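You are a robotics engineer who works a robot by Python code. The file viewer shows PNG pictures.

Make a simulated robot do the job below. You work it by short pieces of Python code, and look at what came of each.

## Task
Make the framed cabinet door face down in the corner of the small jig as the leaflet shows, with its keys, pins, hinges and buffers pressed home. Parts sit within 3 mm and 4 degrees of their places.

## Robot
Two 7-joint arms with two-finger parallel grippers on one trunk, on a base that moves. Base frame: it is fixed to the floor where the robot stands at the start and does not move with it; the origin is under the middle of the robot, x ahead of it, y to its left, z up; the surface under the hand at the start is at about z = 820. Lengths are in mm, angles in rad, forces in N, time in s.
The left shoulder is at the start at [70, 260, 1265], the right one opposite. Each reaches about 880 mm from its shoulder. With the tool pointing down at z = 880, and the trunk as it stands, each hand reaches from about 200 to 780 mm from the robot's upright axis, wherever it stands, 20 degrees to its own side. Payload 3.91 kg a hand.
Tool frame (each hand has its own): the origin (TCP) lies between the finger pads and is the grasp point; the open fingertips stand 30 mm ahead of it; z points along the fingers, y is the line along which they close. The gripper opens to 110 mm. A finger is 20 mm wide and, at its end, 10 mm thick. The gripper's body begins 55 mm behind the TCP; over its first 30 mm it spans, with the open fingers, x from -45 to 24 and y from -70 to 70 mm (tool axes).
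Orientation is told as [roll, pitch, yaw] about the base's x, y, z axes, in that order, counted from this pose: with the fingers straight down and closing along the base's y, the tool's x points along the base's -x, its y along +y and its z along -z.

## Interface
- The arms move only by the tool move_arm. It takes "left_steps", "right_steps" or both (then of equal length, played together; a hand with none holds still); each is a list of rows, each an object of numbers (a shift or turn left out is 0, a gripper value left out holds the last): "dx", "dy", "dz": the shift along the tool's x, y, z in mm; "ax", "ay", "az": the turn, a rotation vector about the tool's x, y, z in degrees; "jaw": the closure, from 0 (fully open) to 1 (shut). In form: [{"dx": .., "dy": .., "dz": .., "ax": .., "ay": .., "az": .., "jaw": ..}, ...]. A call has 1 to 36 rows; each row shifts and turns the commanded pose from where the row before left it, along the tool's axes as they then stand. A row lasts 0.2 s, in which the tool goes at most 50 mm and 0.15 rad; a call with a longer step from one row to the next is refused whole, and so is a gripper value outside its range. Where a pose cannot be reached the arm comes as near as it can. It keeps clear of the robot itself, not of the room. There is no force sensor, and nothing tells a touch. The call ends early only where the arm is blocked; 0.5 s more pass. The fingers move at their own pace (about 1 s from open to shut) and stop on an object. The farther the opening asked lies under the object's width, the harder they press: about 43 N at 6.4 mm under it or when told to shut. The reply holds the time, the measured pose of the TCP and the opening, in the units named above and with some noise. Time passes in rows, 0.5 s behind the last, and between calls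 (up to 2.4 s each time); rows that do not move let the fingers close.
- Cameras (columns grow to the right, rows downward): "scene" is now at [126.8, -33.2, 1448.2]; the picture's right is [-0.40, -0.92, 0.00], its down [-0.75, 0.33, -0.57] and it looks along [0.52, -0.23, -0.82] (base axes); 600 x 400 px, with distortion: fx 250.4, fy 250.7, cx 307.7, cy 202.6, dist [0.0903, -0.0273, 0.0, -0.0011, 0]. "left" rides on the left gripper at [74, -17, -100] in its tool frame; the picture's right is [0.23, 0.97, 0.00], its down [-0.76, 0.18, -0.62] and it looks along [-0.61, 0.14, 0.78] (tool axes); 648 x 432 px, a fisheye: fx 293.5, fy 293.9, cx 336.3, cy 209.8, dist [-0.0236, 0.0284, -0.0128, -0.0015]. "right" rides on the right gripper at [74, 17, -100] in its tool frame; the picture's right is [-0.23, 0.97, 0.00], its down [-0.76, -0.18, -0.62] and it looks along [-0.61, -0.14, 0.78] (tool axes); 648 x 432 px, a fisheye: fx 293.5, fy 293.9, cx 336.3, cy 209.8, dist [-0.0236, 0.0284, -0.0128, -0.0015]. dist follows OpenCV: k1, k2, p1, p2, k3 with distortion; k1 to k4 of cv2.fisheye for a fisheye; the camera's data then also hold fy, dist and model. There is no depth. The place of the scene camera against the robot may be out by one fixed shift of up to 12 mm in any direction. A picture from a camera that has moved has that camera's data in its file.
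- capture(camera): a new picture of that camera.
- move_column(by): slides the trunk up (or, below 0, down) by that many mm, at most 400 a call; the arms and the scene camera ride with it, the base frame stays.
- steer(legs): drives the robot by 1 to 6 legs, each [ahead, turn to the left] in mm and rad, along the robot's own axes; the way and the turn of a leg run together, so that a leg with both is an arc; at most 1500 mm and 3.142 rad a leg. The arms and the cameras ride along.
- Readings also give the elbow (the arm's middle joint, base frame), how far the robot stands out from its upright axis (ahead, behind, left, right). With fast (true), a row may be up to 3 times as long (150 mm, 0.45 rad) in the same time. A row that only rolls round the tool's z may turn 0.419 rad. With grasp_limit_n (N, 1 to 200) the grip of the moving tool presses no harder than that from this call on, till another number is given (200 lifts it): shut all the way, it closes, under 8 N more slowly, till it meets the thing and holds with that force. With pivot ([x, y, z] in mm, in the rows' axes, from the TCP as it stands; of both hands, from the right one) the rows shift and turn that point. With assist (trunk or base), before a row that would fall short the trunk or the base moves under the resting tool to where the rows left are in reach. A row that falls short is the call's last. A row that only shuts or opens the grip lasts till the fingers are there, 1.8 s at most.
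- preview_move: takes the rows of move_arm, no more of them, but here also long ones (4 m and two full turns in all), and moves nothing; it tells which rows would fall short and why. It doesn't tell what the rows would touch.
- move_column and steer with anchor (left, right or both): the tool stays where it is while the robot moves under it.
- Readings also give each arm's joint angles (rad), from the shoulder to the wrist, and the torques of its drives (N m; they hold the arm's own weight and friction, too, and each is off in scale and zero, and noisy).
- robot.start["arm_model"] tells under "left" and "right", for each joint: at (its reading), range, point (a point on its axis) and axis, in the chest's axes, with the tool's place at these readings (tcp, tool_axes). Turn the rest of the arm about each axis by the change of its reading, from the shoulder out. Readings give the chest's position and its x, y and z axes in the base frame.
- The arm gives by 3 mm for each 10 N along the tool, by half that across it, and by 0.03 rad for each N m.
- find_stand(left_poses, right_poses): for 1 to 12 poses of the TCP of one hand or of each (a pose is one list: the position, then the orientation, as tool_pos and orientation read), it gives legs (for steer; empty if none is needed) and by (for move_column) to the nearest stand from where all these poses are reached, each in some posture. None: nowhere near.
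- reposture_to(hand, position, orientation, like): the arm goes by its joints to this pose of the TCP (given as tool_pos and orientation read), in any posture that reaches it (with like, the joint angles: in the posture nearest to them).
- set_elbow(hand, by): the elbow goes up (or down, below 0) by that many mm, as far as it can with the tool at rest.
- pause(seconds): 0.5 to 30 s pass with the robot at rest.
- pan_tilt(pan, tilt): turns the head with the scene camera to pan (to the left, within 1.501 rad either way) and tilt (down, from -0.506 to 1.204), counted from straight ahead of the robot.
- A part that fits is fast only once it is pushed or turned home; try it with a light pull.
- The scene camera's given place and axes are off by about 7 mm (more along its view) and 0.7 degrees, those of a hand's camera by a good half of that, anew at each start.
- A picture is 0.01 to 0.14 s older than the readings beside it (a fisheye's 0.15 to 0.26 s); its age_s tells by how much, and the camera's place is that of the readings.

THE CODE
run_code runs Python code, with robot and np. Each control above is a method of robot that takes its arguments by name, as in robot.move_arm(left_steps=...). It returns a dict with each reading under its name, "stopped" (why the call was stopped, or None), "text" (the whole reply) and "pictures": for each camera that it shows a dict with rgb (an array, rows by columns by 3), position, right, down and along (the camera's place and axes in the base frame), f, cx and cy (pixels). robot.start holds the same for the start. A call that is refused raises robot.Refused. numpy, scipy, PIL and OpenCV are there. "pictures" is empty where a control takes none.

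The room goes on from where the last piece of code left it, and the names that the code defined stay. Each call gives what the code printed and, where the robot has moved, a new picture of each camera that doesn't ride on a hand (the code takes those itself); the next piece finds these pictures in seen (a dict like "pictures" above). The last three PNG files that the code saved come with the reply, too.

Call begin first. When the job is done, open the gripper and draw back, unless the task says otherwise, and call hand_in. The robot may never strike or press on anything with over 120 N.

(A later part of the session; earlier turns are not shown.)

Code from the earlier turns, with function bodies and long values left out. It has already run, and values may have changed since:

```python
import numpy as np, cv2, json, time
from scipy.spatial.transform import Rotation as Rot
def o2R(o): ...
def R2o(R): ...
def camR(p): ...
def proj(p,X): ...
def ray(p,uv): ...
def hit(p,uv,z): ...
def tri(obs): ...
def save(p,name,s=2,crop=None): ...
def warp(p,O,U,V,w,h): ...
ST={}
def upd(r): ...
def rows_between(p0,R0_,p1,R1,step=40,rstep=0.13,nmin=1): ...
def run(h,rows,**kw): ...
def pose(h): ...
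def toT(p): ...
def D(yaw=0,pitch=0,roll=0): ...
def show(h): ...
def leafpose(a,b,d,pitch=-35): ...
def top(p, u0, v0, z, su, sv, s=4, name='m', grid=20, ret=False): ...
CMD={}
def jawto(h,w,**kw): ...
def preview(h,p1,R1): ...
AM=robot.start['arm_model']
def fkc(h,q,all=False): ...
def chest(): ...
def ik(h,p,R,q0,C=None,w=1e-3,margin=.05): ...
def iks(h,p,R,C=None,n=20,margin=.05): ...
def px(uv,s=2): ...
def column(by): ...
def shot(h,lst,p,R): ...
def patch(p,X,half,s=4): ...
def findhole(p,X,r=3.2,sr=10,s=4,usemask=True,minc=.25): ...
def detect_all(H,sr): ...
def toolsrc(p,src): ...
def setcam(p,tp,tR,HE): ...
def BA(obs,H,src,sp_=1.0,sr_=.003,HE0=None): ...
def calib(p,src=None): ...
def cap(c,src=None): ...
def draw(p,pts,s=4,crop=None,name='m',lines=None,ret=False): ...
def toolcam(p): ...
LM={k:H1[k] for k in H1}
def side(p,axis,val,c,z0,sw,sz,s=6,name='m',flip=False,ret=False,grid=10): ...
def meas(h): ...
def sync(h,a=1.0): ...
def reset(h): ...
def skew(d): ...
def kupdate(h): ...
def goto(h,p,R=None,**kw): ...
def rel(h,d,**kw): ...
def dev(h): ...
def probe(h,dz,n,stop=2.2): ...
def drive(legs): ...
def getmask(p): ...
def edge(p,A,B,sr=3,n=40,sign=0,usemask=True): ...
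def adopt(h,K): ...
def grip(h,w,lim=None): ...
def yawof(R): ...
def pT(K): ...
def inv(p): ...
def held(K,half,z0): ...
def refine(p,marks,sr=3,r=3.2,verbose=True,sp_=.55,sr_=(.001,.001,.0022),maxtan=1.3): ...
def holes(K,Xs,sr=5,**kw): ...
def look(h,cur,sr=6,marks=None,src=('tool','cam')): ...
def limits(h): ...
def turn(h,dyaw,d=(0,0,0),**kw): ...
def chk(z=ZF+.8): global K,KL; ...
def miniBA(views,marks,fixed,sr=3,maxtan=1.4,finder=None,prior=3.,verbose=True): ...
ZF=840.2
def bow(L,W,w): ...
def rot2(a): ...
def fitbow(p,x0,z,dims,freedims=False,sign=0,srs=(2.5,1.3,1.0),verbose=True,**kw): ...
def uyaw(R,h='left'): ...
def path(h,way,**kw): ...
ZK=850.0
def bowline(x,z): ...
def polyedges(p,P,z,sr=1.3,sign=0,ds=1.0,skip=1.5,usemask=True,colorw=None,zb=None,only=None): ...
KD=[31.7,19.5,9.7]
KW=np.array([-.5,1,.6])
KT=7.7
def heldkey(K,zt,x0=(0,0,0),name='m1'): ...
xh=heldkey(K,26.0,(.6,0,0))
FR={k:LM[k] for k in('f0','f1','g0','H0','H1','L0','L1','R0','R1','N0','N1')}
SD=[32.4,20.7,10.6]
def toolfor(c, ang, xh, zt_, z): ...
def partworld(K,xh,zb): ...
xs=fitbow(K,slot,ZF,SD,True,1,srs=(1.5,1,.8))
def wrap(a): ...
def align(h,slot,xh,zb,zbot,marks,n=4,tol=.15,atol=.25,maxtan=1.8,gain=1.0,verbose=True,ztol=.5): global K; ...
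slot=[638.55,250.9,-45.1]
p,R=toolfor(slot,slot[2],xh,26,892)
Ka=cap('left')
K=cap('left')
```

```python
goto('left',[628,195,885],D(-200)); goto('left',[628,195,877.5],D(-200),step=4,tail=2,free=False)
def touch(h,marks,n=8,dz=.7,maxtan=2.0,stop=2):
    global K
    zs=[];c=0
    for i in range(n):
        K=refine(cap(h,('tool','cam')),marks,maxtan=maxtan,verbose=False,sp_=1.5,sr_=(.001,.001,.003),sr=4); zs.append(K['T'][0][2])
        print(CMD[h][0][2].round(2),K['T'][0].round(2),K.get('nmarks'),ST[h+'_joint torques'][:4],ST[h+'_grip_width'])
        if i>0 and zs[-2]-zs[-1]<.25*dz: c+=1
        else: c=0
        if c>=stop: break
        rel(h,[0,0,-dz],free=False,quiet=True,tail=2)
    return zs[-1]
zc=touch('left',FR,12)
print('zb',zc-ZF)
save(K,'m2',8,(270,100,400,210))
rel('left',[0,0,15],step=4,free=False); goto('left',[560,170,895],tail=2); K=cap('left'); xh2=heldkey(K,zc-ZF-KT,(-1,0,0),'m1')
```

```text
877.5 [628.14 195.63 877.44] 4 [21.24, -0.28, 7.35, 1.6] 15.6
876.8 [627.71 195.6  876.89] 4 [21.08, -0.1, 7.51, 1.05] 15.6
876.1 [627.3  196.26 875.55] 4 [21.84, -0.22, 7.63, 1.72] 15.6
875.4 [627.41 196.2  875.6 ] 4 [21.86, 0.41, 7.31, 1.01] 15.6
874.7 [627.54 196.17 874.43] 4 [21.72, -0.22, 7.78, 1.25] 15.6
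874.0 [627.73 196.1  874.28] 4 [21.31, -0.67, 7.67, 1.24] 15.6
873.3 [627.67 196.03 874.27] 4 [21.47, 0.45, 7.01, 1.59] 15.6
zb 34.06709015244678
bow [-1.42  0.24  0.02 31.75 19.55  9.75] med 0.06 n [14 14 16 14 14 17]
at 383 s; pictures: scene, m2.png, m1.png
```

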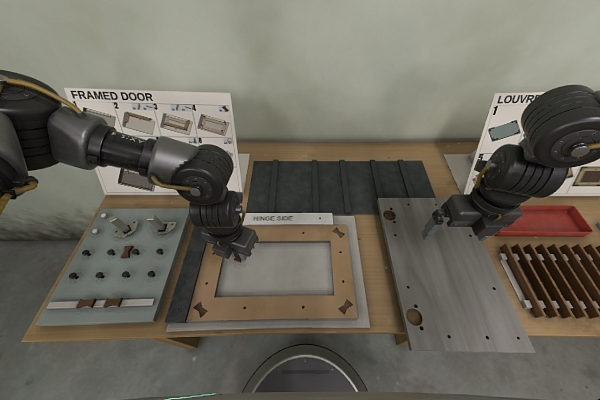

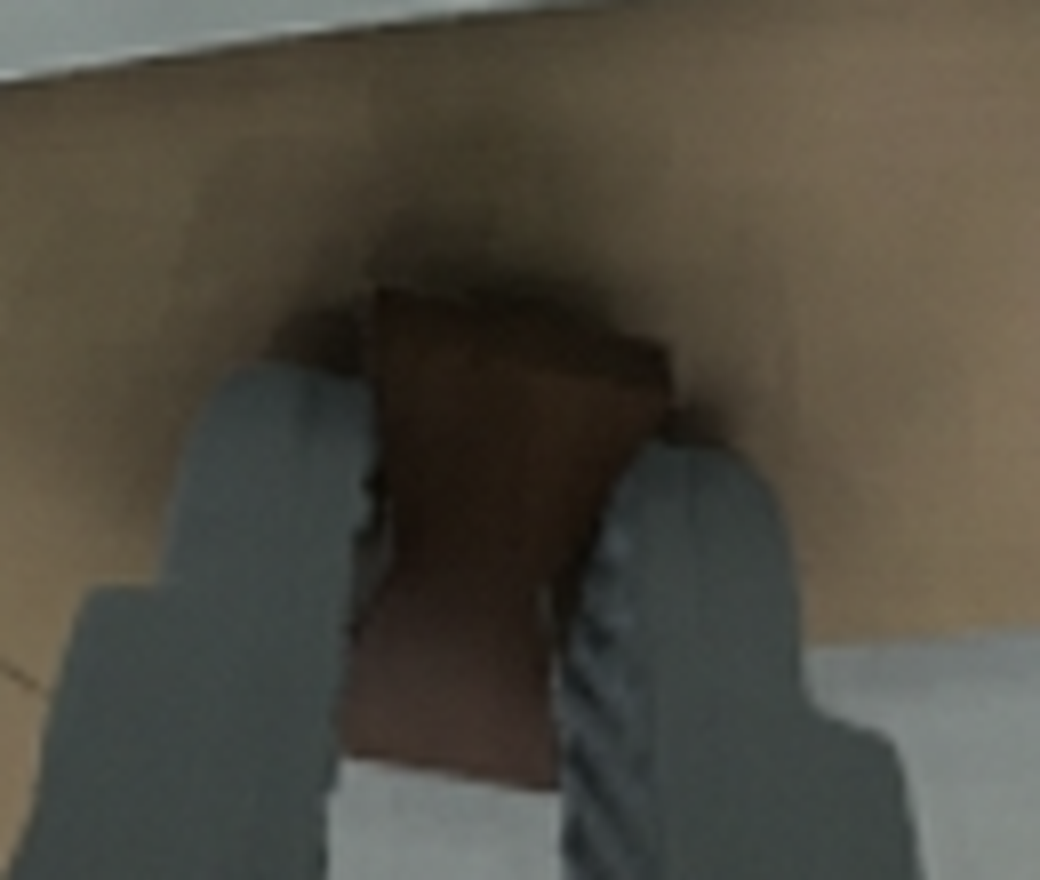

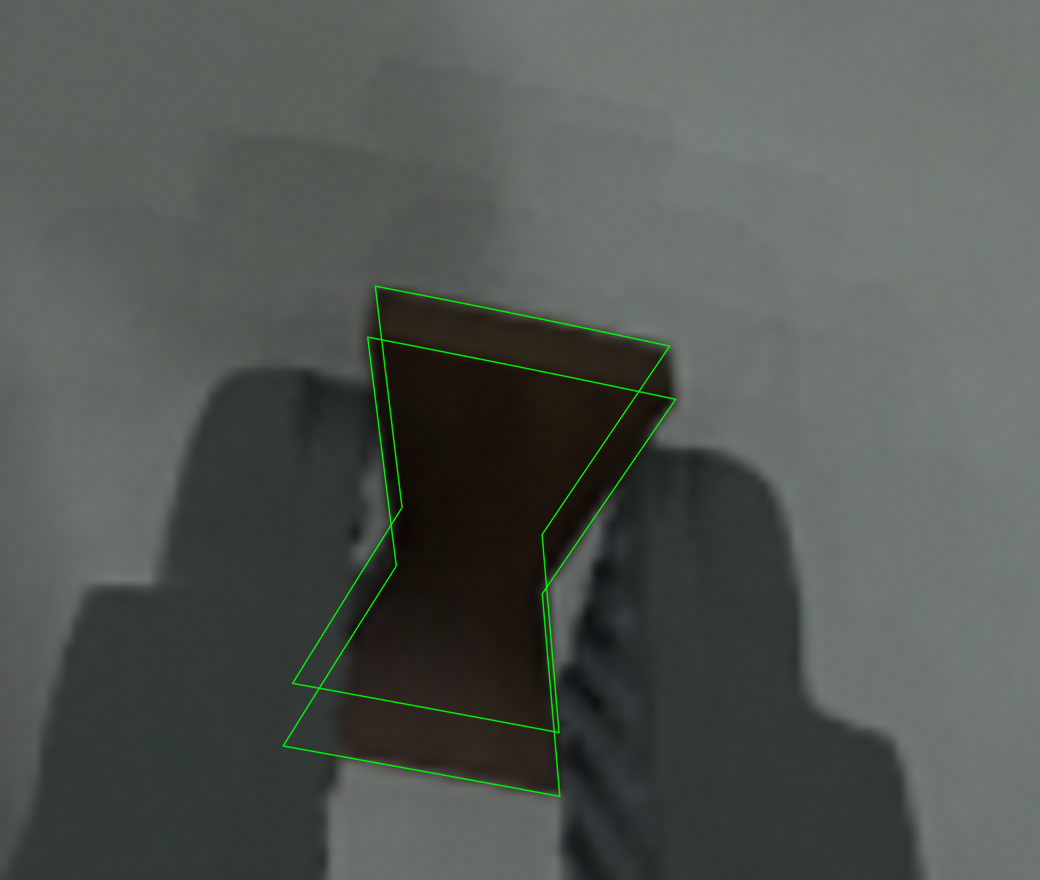

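```python
xh=xh2; zb=34.07
p,R=toolfor(slot,slot[2],xh,26,892); goto('left',p,R)
align('left',slot,xh,zb,ZF+8,FR,n=1)
align('left',slot,xh,zb,ZF+1.2,FR,n=4,tol=.22,atol=.35,gain=.8)
print(ST['left_grip_width']); save(K,'m1',8,(270,100,400,210))
def descend(h,xh,zb,marks,dzs,maxtan=1.8):
    global K
    for dz in dzs:
        rel(h,[0,0,-dz],free=False,quiet=True,tail=2,step=1)
        K=refine(cap(h,('tool','cam')),marks,maxtan=maxtan,verbose=False,sp_=1.5,sr_=(.001,.001,.003),sr=4); c,a=partworld(K,xh,zb)
        print(' down',dz,'part',c.round(2),round(a,2),'dev',dev(h)[0],ST[h+'_joint torques'][:4],ST[h+'_grip_width'])
    return c
c=descend('left',xh,zb,FR,[1.3,1,1]); save(K,'m2',8,(270,100,400,210))
```

```text
marks 4 part [640.07 251.01 856.64] -45.15 err [-1.52 -0.11 -8.44] 0.05
 marks 3 part [637.34 250.89 848.38] -45.03 err [ 1.21  0.01 -0.18] -0.07
 marks 3 part [637.33 250.89 848.37] -45.02 err [ 1.22  0.01 -6.97] -0.08
 marks 3 part [638.4  251.11 843.14] -45.02 err [ 0.15 -0.21 -1.74] -0.08
 marks 3 part [638.6  250.99 841.64] -44.99 err [-0.05 -0.09 -0.24] -0.11
15.6
 down 1.3 part [637.68 250.89 840.48] -45.02 dev [-1.04 -0.   -0.1 ] [21.32, 0.99, 6.91, 1.2] 15.6
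 down 1 part [637.85 250.99 839.31] -44.98 dev [-0.82  1.31 -0.19] [22.2, 0.38, 7.46, 1.41] 15.6
 down 1 part [638.23 251.   838.67] -45.01 dev [-0.6   1.49  0.04] [21.34, 0.28, 6.96, 1.4] 15.6
at 389 s; pictures: scene, m1.png, m2.png
```

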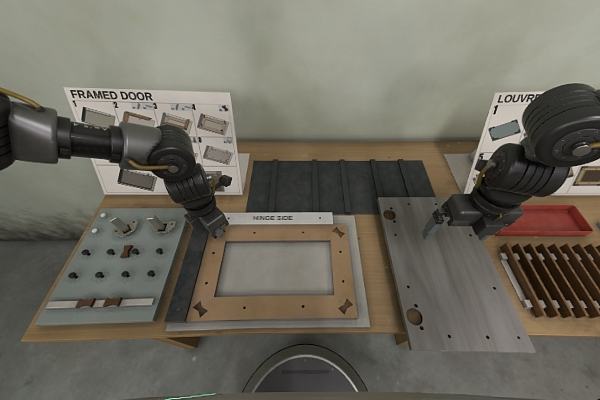

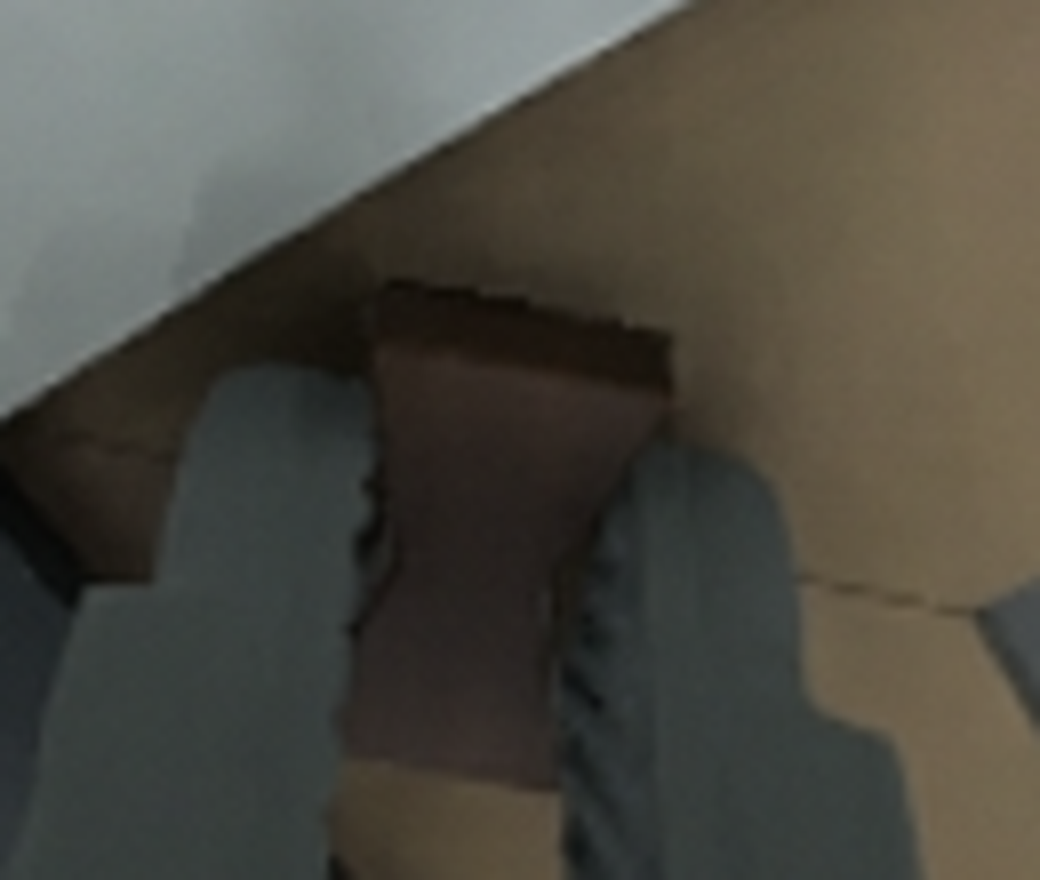

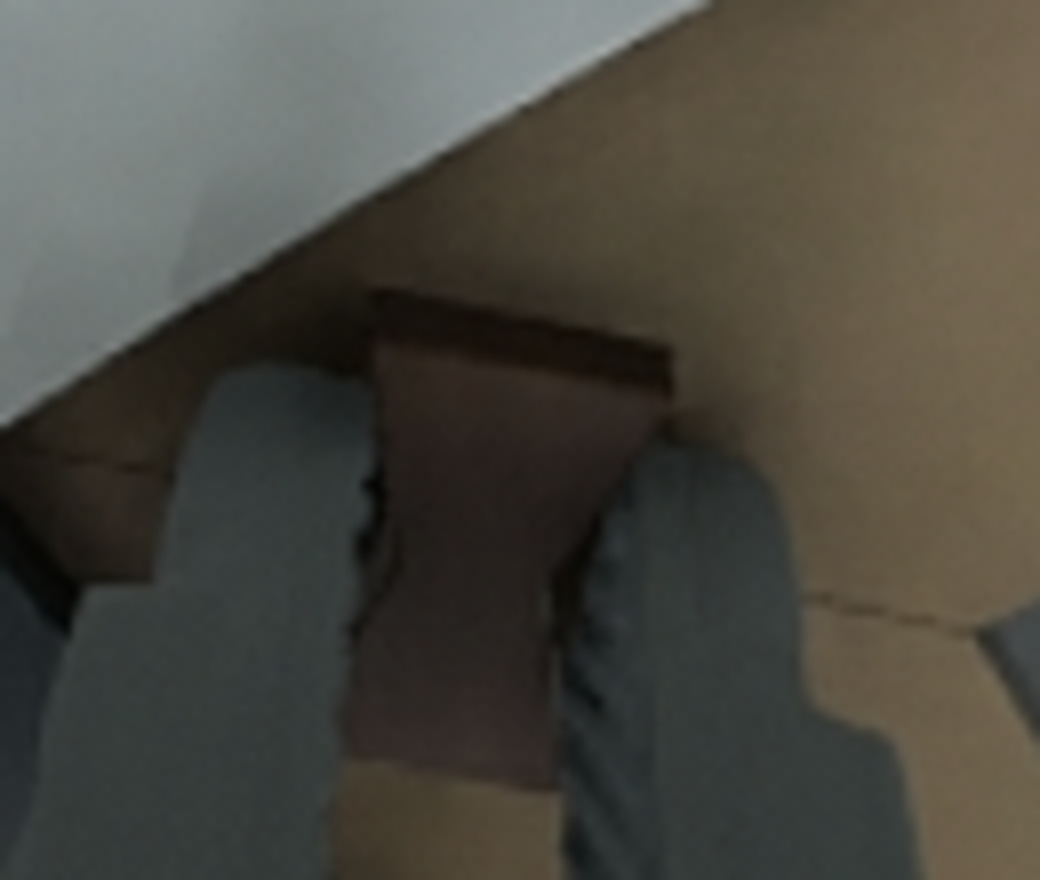

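```python
c=descend('left',xh,zb,FR,[1,1,.7])
grip('left',21); rel('left',[0,0,12],step=4,free=False,tail=1)
K=refine(cap('left'),FR,maxtan=1.8); save(K,'m1',8,(270,80,400,210))
```

```text
down 1 part [638.18 250.81 838.21] -44.99 dev [-0.55  1.4   0.56] [20.9, 0.54, 6.79, 1.56] 15.6
 down 1 part [638.15 251.04 838.19] -45.04 dev [-0.87  0.78  0.05] [21.36, -0.02, 6.67, 0.48] 15.6
 down 0.7 part [637.92 251.61 837.53] -44.96 dev [-0.96  0.72  0.65] [20.51, -0.02, 6.91, 0.68] 15.6
left width 21.4
refine ['f0', 'g0', 'H0'] [ 0.42  0.07 -0.84] [ 0.3 -0.1  1.2] res 0.06
at 392 s; pictures: scene, m1.png
```

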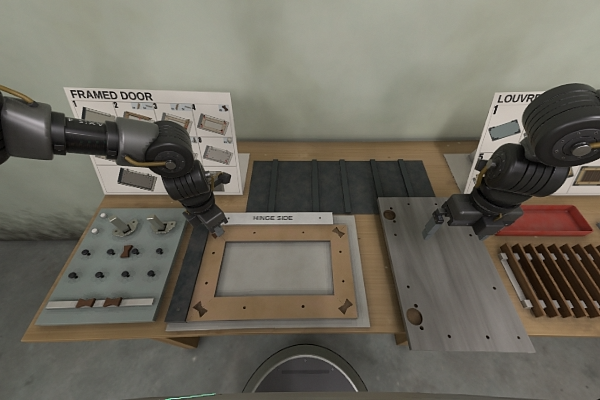

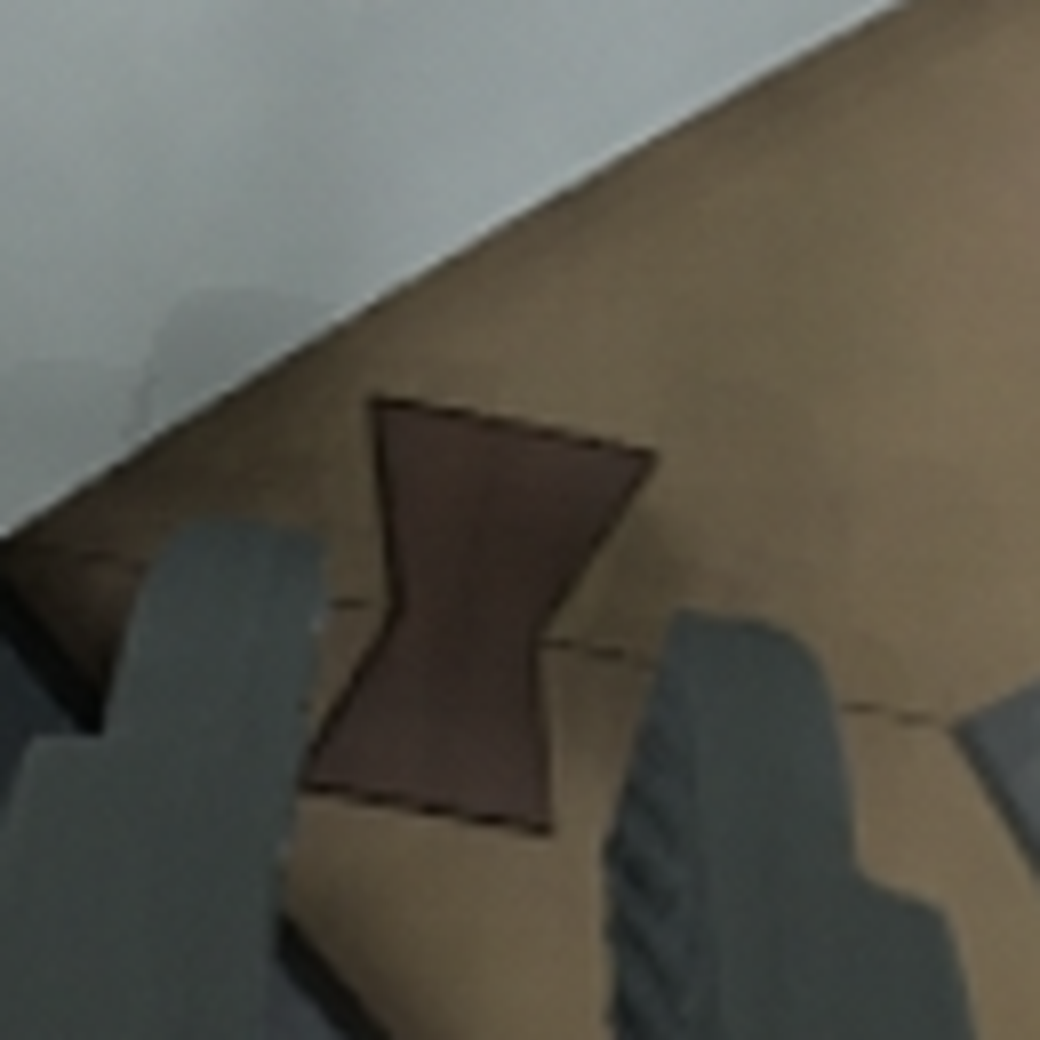

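```python
grip('left',0)
adopt('left',K)
goto('left',[slot[0],slot[1],873],D(-225),step=4,free=False,tail=2)
def press(h,marks,dzs,maxtan=1.8):
    global K
    for dz in dzs:
        rel(h,[0,0,-dz],free=False,quiet=True,tail=1,step=2)
        K=refine(cap(h,('tool','cam')),marks,maxtan=maxtan,verbose=False,sp_=1.5,sr_=(.001,.001,.003),sr=4)
        print(' cmd',CMD[h][0][2].round(1),'T',K['T'][0].round(2),K.get('nmarks'),'dev',dev(h)[0],ST[h+'_joint torques'][:4])
press('left',FR,[0,1,1,1,1,1,2,2,2])
rel('left',[0,0,25],step=4,free=False,tail=1); grip('left',30)
K=refine(cap('left'),FR,maxtan=1.8); save(K,'m1',8,(270,80,400,210))
```

```text
left width 0.0
OFF [-1.   1.2  3.7] 0.2
 cmd 873.0 T [638.22 252.13 874.31] 3 dev [-1.09  1.23  2.69] [21.33, 0.32, 7.34, 0.91]
 cmd 872.0 T [638.37 252.14 873.82] 3 dev [-1.03  1.86  1.49] [21.21, -0.25, 7.03, 1.49]
 cmd 871.0 T [638.33 252.09 873.21] 3 dev [-0.43  1.42  1.62] [21.16, -0.09, 7.26, 1.21]
 cmd 870.0 T [638.55 252.12 871.99] 3 dev [-0.94  1.46  1.24] [21.23, -0.03, 7.29, 0.84]
 cmd 869.0 T [637.97 251.18 869.78] 3 dev [-1.2  -0.04  0.88] [21.44, 0.0, 7.53, 1.33]
 cmd 868.0 T [638.1  251.16 869.59] 3 dev [-1.1  -0.1   1.87] [20.09, 1.02, 6.62, 0.47]
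 cmd 866.0 T [638.05 251.21 869.65] 3 dev [-1.34 -0.41  4.37] [18.54, -0.46, 5.77, 0.94]
 cmd 864.0 T [638.01 251.24 869.49] 3 dev [-1.36 -0.39  6.34] [17.01, 0.94, 4.27, 0.59]
 cmd 862.0 T [638.   251.23 869.53] 3 dev [-1.34 -0.39  8.33] [15.23, -0.38, 4.23, 0.88]
left width 30.0
refine ['f0', 'g0', 'H0', 'N0'] [ 0.58  0.29 -0.24] [ 0.1  0.6 -0.4] res 0.13
at 402 s; pictures: scene, m1.png
```

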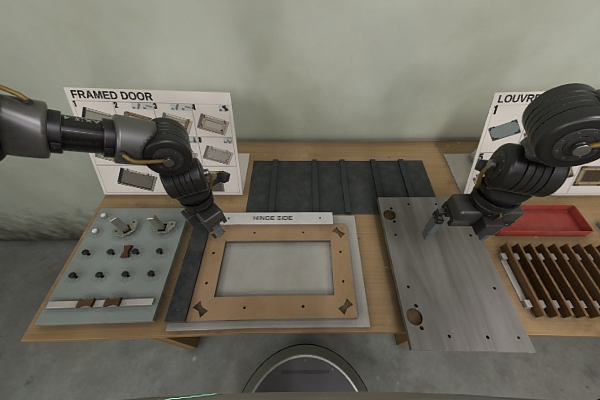

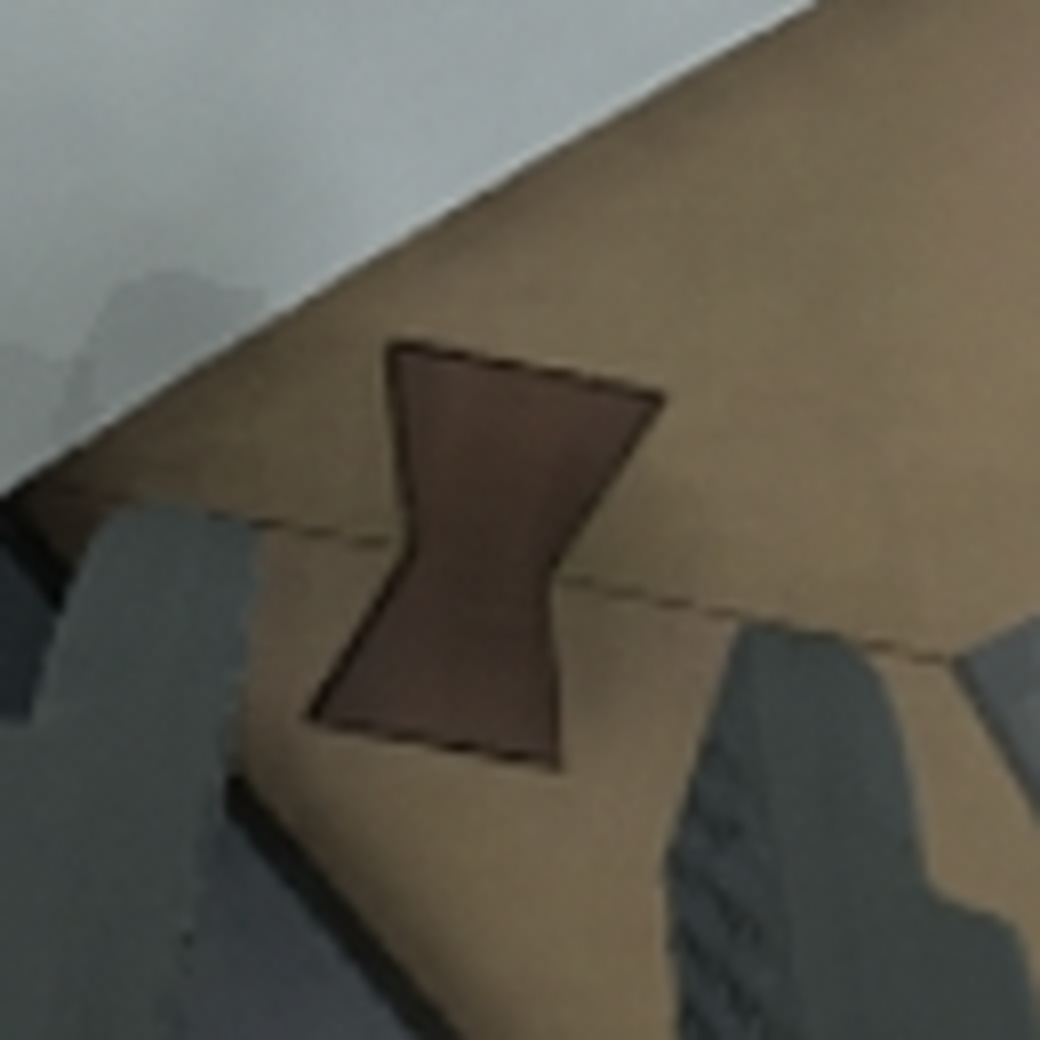

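```python
def margin(h,p,R,ub,vb=0,hd=0,zc=1303,q0=None):
    C=(np.array([ub,vb,zc]),Rot.from_euler('z',hd,degrees=True).as_matrix()); rg=np.array(AM[h]['range'])
    q=np.array(ST[h+'_joint angles']) if q0 is None else np.array(q0); best=-1
    for q7 in (0.,):
        q[6]=q7
        for m in(.0,.05,.1,.15,.2,.3,.4):
            qq,e=ik(h,p,R,q,C,margin=m)
            if e<.5: best=m;q=qq
            else: break
    return best
for ub in(153,100):
  for hd in(0,-15):
    print(ub,hd,[margin('left',p,D(y),ub,0,hd) for p,y in(([438,251,875],-135),([638,-93,875],-135),([438,-93,875],-135),([457,448,875],-90),([585,476,868],-90))])
```

```text
153 0 [0.1, 0.1, 0.05, 0.3, 0.4]
153 -15 [-1, 0.4, 0.2, 0.2, 0.4]
100 0 [0.2, -1, 0.1, 0.4, 0.4]
100 -15 [0.1, 0.4, 0.2, 0.3, 0.4]
at 402 s; pictures: none, as the robot has not moved
```

```python
goto('left',[560,330,960],D(-150))
drive([[-45,0],[0,-0.2]])
def pickkey(u,v,ang=90,z=ZK,dz=25.8,open_=30):
    global K
    goto('left',[u,v,930],D(ang-180),jaw=open_); goto('left',[u,v,z+45],D(ang-180),tail=2)
    K=cap('left'); x=fitbow(K,[u,v,ang],z,KD,False,1,zb=z-KT,colorw=KW,srs=(2.5,1.5,1)); adopt('left',K)
    assert abs(x[3]-KD[0])<.6 and np.hypot(x[0]-u,x[1]-v)<4
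    goto('left',[x[0],x[1],z+30],D(x[2]-180),step=8,free=False,tail=2,quiet=True)
    for i in range(3):
        K=cap('left'); x=fitbow(K,x[:3],z,KD,False,1,zb=z-KT,colorw=KW,srs=(1.5,1)); tp,tR=K['T']
        e=np.array([x[0],x[1],z+dz])-tp; ea=wrap(x[2]-180-yawof(tR)); print('  err',e.round(2),round(ea,2))
        if i>0 and np.abs(e).max()<.5: break
        turn('left',ea*(abs(ea)>.3),e,step=3,tail=2)
    grip('left',0,20); zt=np.mean([K['T'][0][2],cap('left')['T'][0][2]])-z
    rel('left',[0,0,35],step=8,free=False,quiet=True)
    return zt
zt=pickkey(456.6,448.6)
goto('left',[540,150,900],D(-135),tail=3); K=cap('left'); print(zt,ST['left_grip_width']); xh=heldkey(K,zt+.3,(0,0,0))
```

```text
chest [ 108.5    0.9 1300.6] [ -0.04   0.04 -11.35] 
bow [457.32 449.23  89.93  31.64  19.44   9.64] med 0.09 n [14 14 17 14 14 17]
bow [456.37 448.02  89.98  31.78  19.58   9.78] med 0.09 n [14 14 17 13 14 17]
  err [-0.23 -1.47 -4.95] -0.08
bow [456.94 449.11  89.99  31.53  19.33   9.53] med 0.09 n [14 14 17 14 14 17]
  err [-0.16  0.91  0.81] -0.03
bow [456.99 449.12  89.99  31.59  19.39   9.59] med 0.08 n [14 14 17 14 14 17]
  err [-0.04  0.63  0.46] -0.03
left width 15.7
OFF [-2.  -1.9  2.9] 0.6
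26.255966574015247 15.6
bow [-0.03  0.18 -0.28 31.6  19.4   9.6 ] med 0.06 n [14 12 17 14 14 17]
at 420 s; pictures: scene, m1.png
```

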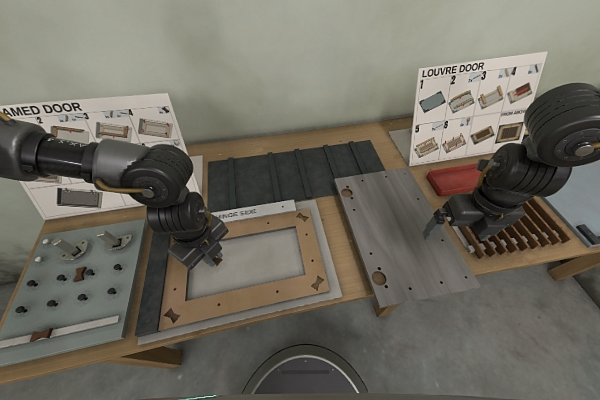

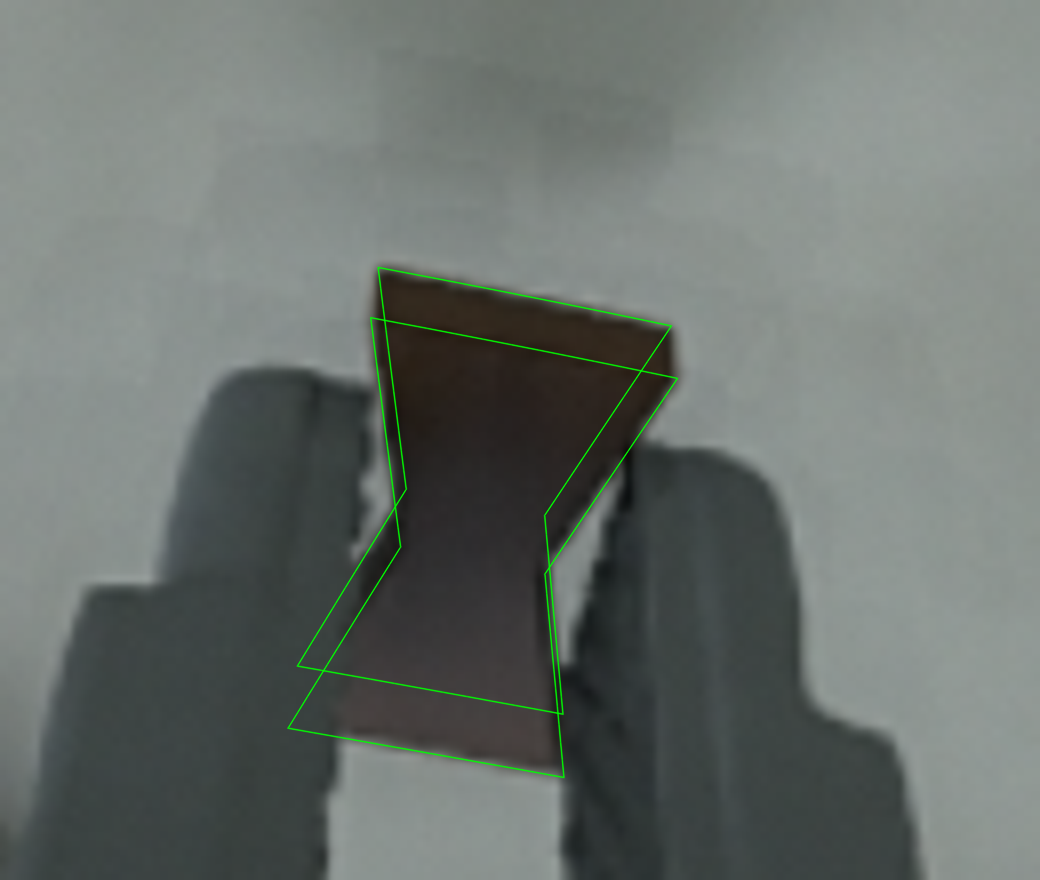

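```python
def hoverslot(slot,xh,back=32,z=893):
    global K
    p,R=toolfor(np.array(slot[:2])-back*np.array([np.cos(np.radians(slot[2])),np.sin(np.radians(slot[2]))]),slot[2],xh,26,z)
    goto('left',p,R,tail=2,quiet=True)
    K=refine(cap('left'),FR,maxtan=1.9,sp_=1.,sr=4); pT(K)
    xs=fitbow(K,slot,ZF,SD,False,1,srs=(1.8,1,.8)); adopt('left',K); return xs
xs=hoverslot([438.4,250.7,45.1],xh)
print(findhole(inv(K),LM['g1'],r=3,sr=4,minc=.03))
draw(K,[],7,(270,20,430,180),'m1',[bowline(xs,ZF)]); save(K,'l')
```

```text
[near limit] joint [4] [0.]
refine ['H0', 'L1', 'N0'] [ 1.18  1.51 -0.47] [ 0.2 -0.3  0.4] res 0.05
T [418.33 231.48 892.59] [  -0.13    0.04 -135.17]
bow [438.42 250.53  45.82  32.26  20.56  10.46] med 0.08 n [14 14 18 14 14 18]
None
at 421 s; pictures: scene, m1.png, l.png
```

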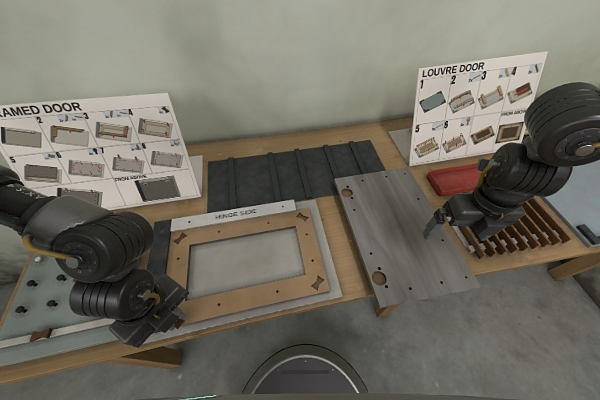

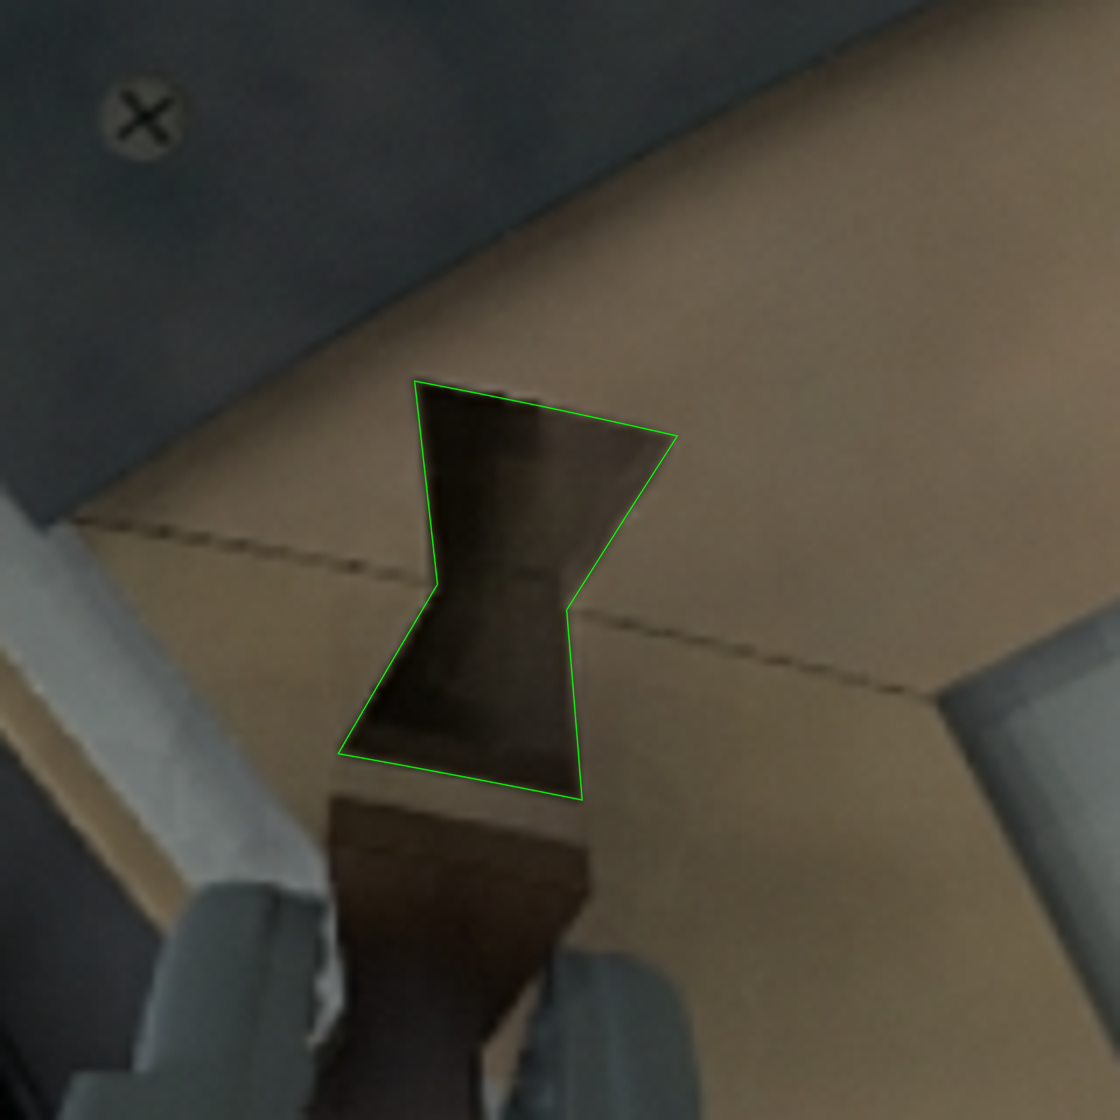

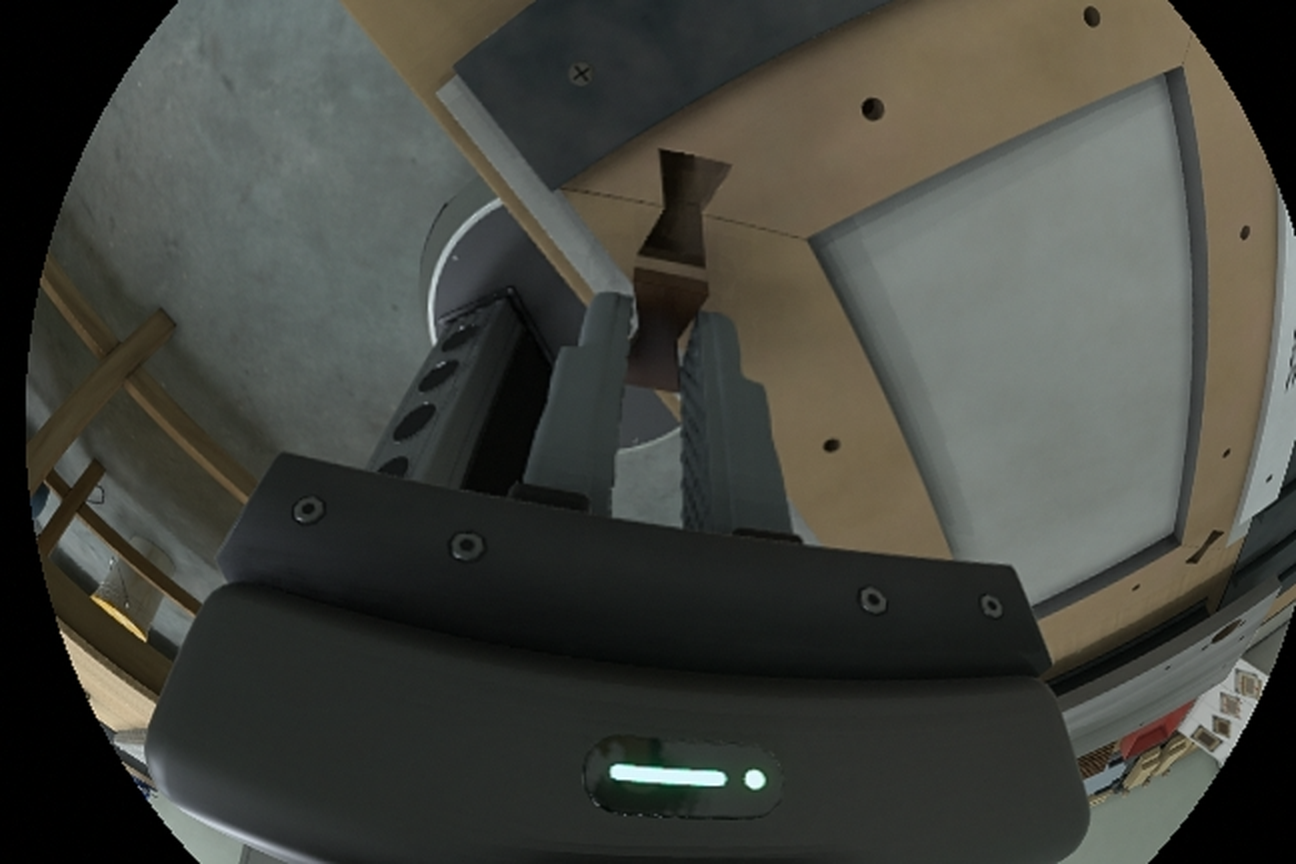

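```python
def keyx(K,xh,zt):
    P=bow(*KD)@rot2(xh[2]).T+xh[:2]; E=polyedges(toolcam(K),P,zt,2.5,0,usemask=False,only=[2],skip=5)
    return -np.median(E[:,4])
def insertkey(slot,xh,zt,zb,marks):
    global K
    p,R=toolfor(slot,slot[2],xh,26,890); goto('left',p,R,free=False,quiet=True,tail=1)
    align('left',slot,xh,zb,ZF+6,marks,n=1,maxtan=2)
    align('left',slot,xh,zb,ZF+1.3,marks,n=5,tol=.25,atol=.4,gain=.8,maxtan=2)
    dx=keyx(K,xh,zt); print('key shift',round(dx,2),ST['left_grip_width'])
    return dx
slot=[438.42,250.55,45.5]; zt=26.55; zb=zt+KT
print(keyx(K,xh,zt))
dx=insertkey(slot,xh,zt,zb,FR)
if abs(dx)<.4: c=descend('left',xh,zb,FR,[1.3,1,1,1],2)
save(K,'m2',8,(270,100,400,210))
```

```text
0.14878588400463671
 marks 3 part [437.83 248.79 856.67] 45.6 err [  0.59   1.76 -10.47] -0.1
 marks 3 part [438.25 251.11 845.7 ] 45.6 err [ 0.17 -0.56  0.5 ] -0.1
 marks 3 part [438.25 251.11 845.71] 45.6 err [ 0.17 -0.56 -4.21] -0.1
 marks 3 part [438.45 249.67 841.65] 45.6 err [-0.03  0.88 -0.15] -0.1
 marks 3 part [438.58 250.76 842.84] 45.6 err [-0.16 -0.21 -1.34] -0.1
 marks 3 part [437.65 249.94 841.58] 45.58 err [ 0.77  0.61 -0.08] -0.08
 marks 3 part [437.79 250.43 841.48] 45.64 err [0.63 0.12 0.02] -0.14
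 marks 3 part [438.99 250.31 841.28] 45.6 err [-0.57  0.24  0.22] -0.1
key shift 0.17 15.6
 down 1.3 part [438.18 251.14 839.66] 45.64 dev [-2.56 -1.47  0.82] [14.19, 1.73, 5.03, 4.43] 15.6
 down 1 part [438.28 250.98 839.18] 45.56 dev [-3.77 -1.56  1.38] [14.0, 2.33, 4.64, 4.02] 15.6
 down 1 part [438.28 250.91 839.12] 45.61 dev [-3.76 -1.61  2.39] [13.76, 1.78, 4.96, 3.54] 15.6
 down 1 part [438.26 250.94 839.16] 45.59 dev [-3.8  -1.6   3.37] [13.55, 2.14, 4.64, 3.23] 15.6
at 430 s; pictures: scene, m2.png
```

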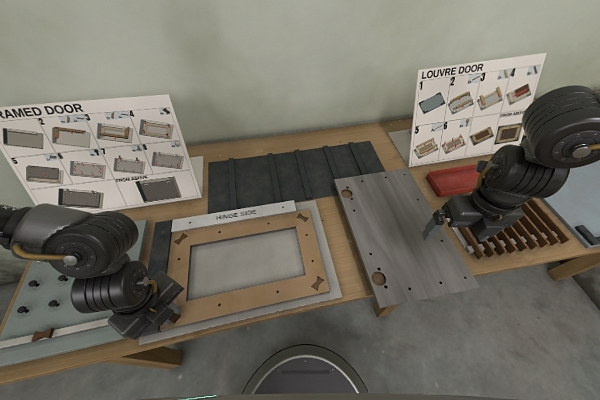

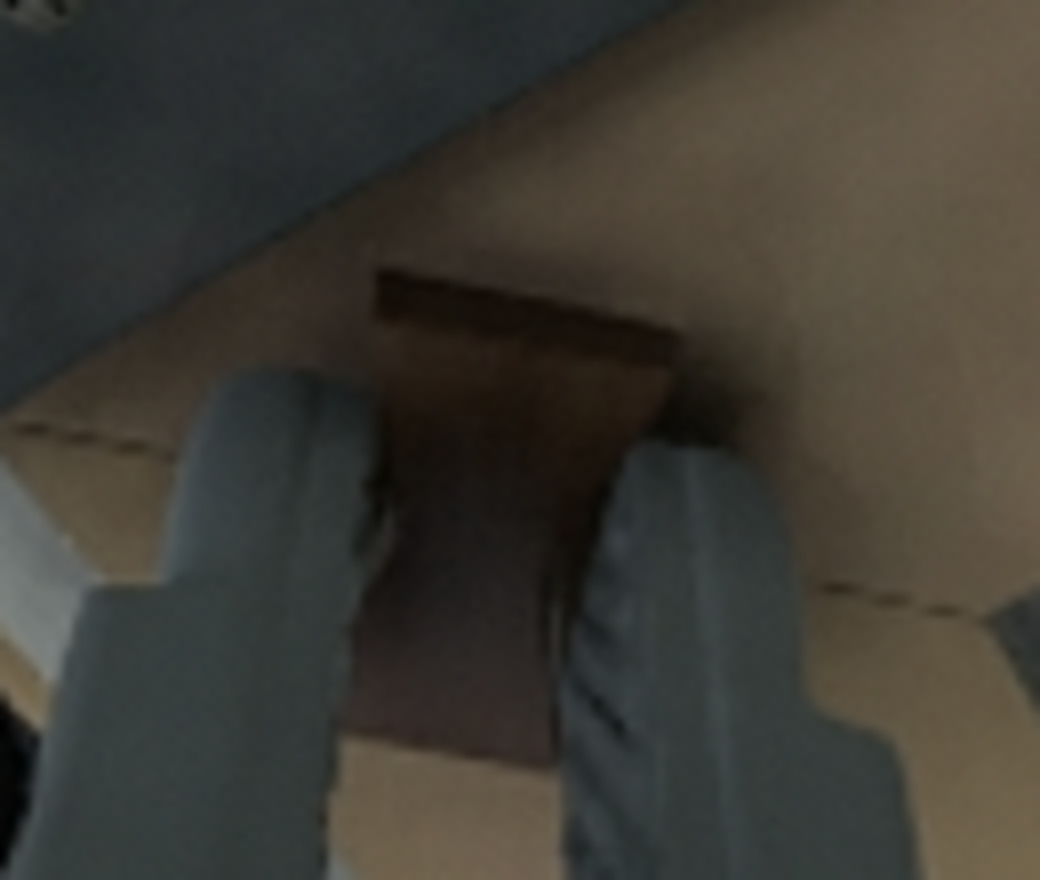

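```python
rel('left',[0,0,2.6],free=False,quiet=True,tail=1,step=1)
c=descend('left',xh,zb,FR,[0],2)
rel('left',[-.2,-.9,0],free=False,quiet=True,tail=1)
c=descend('left',xh,zb,FR,[0,1,1,1],2)
save(K,'m2',8,(270,100,400,210))
```

```text
down 0 part [438.44 250.83 839.19] 45.58 dev [-3.64 -1.76  0.77] [14.5, 1.97, 4.67, 3.88] 15.6
 down 0 part [438.34 249.72 838.88] 45.62 dev [-2.48 -2.27 -0.13] [14.26, 2.43, 4.73, 4.35] 15.6
 down 1 part [438.35 249.71 838.45] 45.63 dev [-2.92 -2.03  1.04] [14.92, 2.77, 5.04, 4.6] 15.6
 down 1 part [438.22 249.84 837.06] 45.59 dev [-2.47 -2.63  0.51] [14.67, 2.59, 4.44, 3.69] 15.6
 down 1 part [438.17 249.9  835.98] 45.56 dev [-2.93 -1.88  0.54] [14.49, 2.7, 4.83, 4.04] 15.6
at 435 s; pictures: scene, m2.png
```

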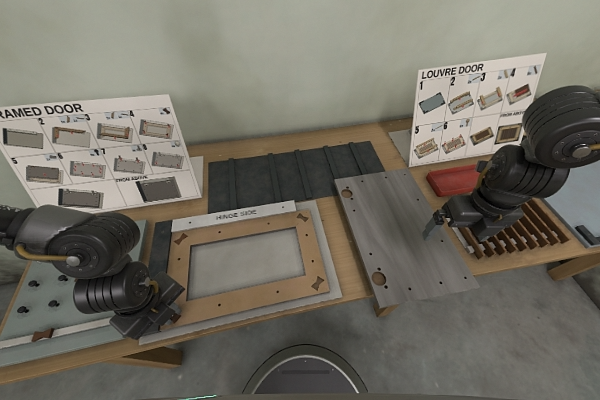

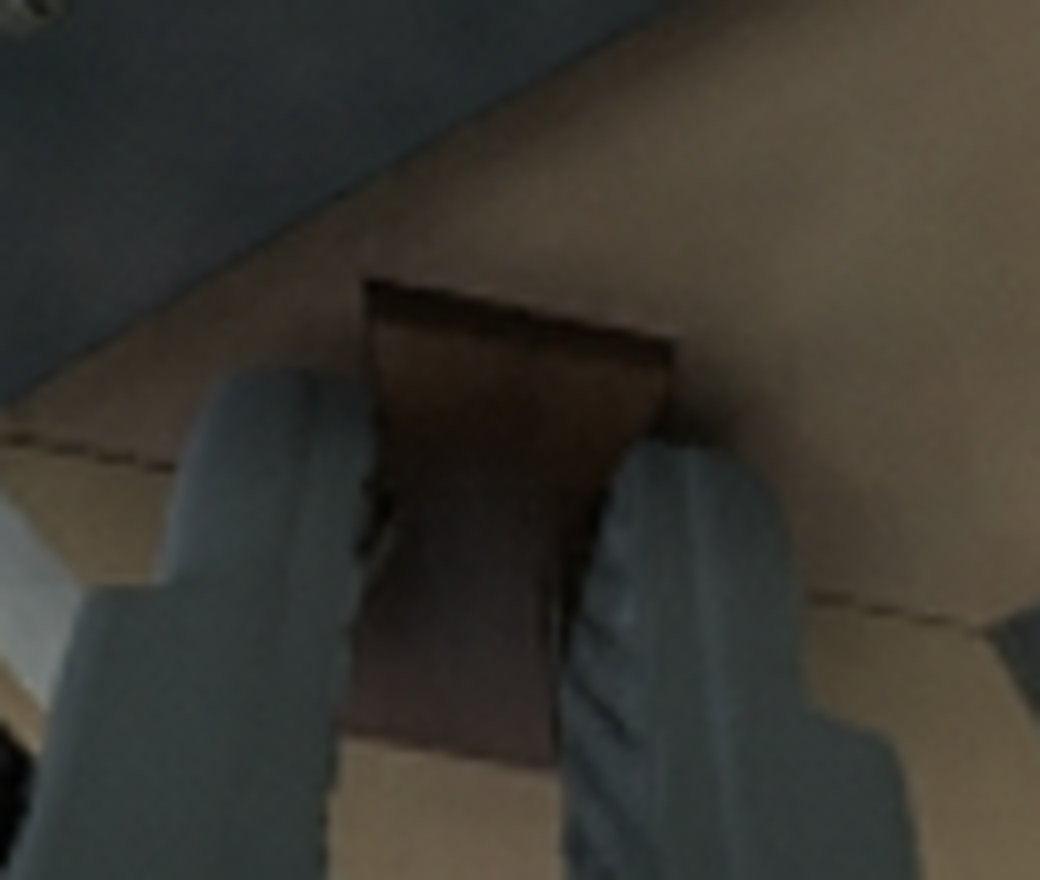

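```python
def finishkey(slot,name='m1',w=21):
    global K
    rel('left',[0,0,1],free=False,quiet=True); grip('left',w); rel('left',[0,0,12],step=4,free=False,tail=1,quiet=True)
    K=refine(cap('left'),FR,maxtan=2,sp_=1.); a=K['rgb'][80:210,270:400]
    grip('left',0); adopt('left',K)
    goto('left',[slot[0],slot[1],872],K['T'][1],step=4,free=False,tail=1,quiet=True)
    press('left',FR,[2,3,4],2)
    rel('left',[0,0,25],step=4,free=False,tail=1,quiet=True); grip('left',30)
    K=refine(cap('left'),FR,maxtan=2,sp_=1.); save(np.hstack([a,K['rgb'][80:210,270:400]]),name,6)
finishkey(slot,'m2')
rel('left',[0,30,40]); reset('left')
zt=pickkey(456.6,507)
goto('left',[560,20,900],D(-135),tail=3); K=cap('left'); print(zt,ST['left_grip_width']); xh=heldkey(K,zt,(0,0,0))
```

```text
left width 22.6
refine ['H0', 'L0', 'L1'] [-0.47 -0.42 -2.04] [0.4 0.5 2.8] res 0.11
left width 0.1
 cmd 870.0 T [438.58 250.54 871.82] 3 dev [-0.65  0.75  1.6 ] [13.86, 2.48, 5.27, 4.1]
 cmd 867.0 T [438.75 250.33 869.13] 3 dev [-1.23  0.77  2.7 ] [12.52, 2.05, 4.45, 3.79]
 cmd 863.0 T [438.64 250.37 869.31] 3 dev [-0.89 -0.01  6.72] [10.8, 0.7, 3.27, 3.92]
left width 30.2
refine ['H0', 'L0', 'L1'] [ 1.05 -0.2   0.11] [0.1 0.  1.6] res 0.06
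MSG left hand out of reach, approached as far as the arm can: row 2 (row 2: joint 3, 4 at its end (1 is at the shoulder); short by 12.0 mm and 0.0 rad)
Traceback (most recent call last):
  File "code24", line 32, in goto
    def goto(h,p,R=None,**kw): return path(h,[(p,R)],**kw)
                                      ~~~~^^^^^^^^^^^^^^^^
  File "code60", line 14, in path
    return path1(h,w2,**kw)
  File "code43", line 6, in path
    e=path0(h,way,**kw)
  File "code24", line 25, in path
    print('MSG',head); CMD.pop(h); raise RuntimeError('short/blocked at %s (wanted %s)'%(pose(h)[0].round(1),p0.round(1)))
                                   ^^^^^^^^^^^^^^^^^^^^^^^^^^^^^^^^^^^^^^^^^^^^^^^^^^^^^^^^^^^^^^^^^^^^^^^^^^^^^^^^^^^^^^^
RuntimeError: short/blocked at [436.9 273.2 919.8] (wanted [438.4 280.6 928. ])
at 445 s; pictures: scene, m2.png
```

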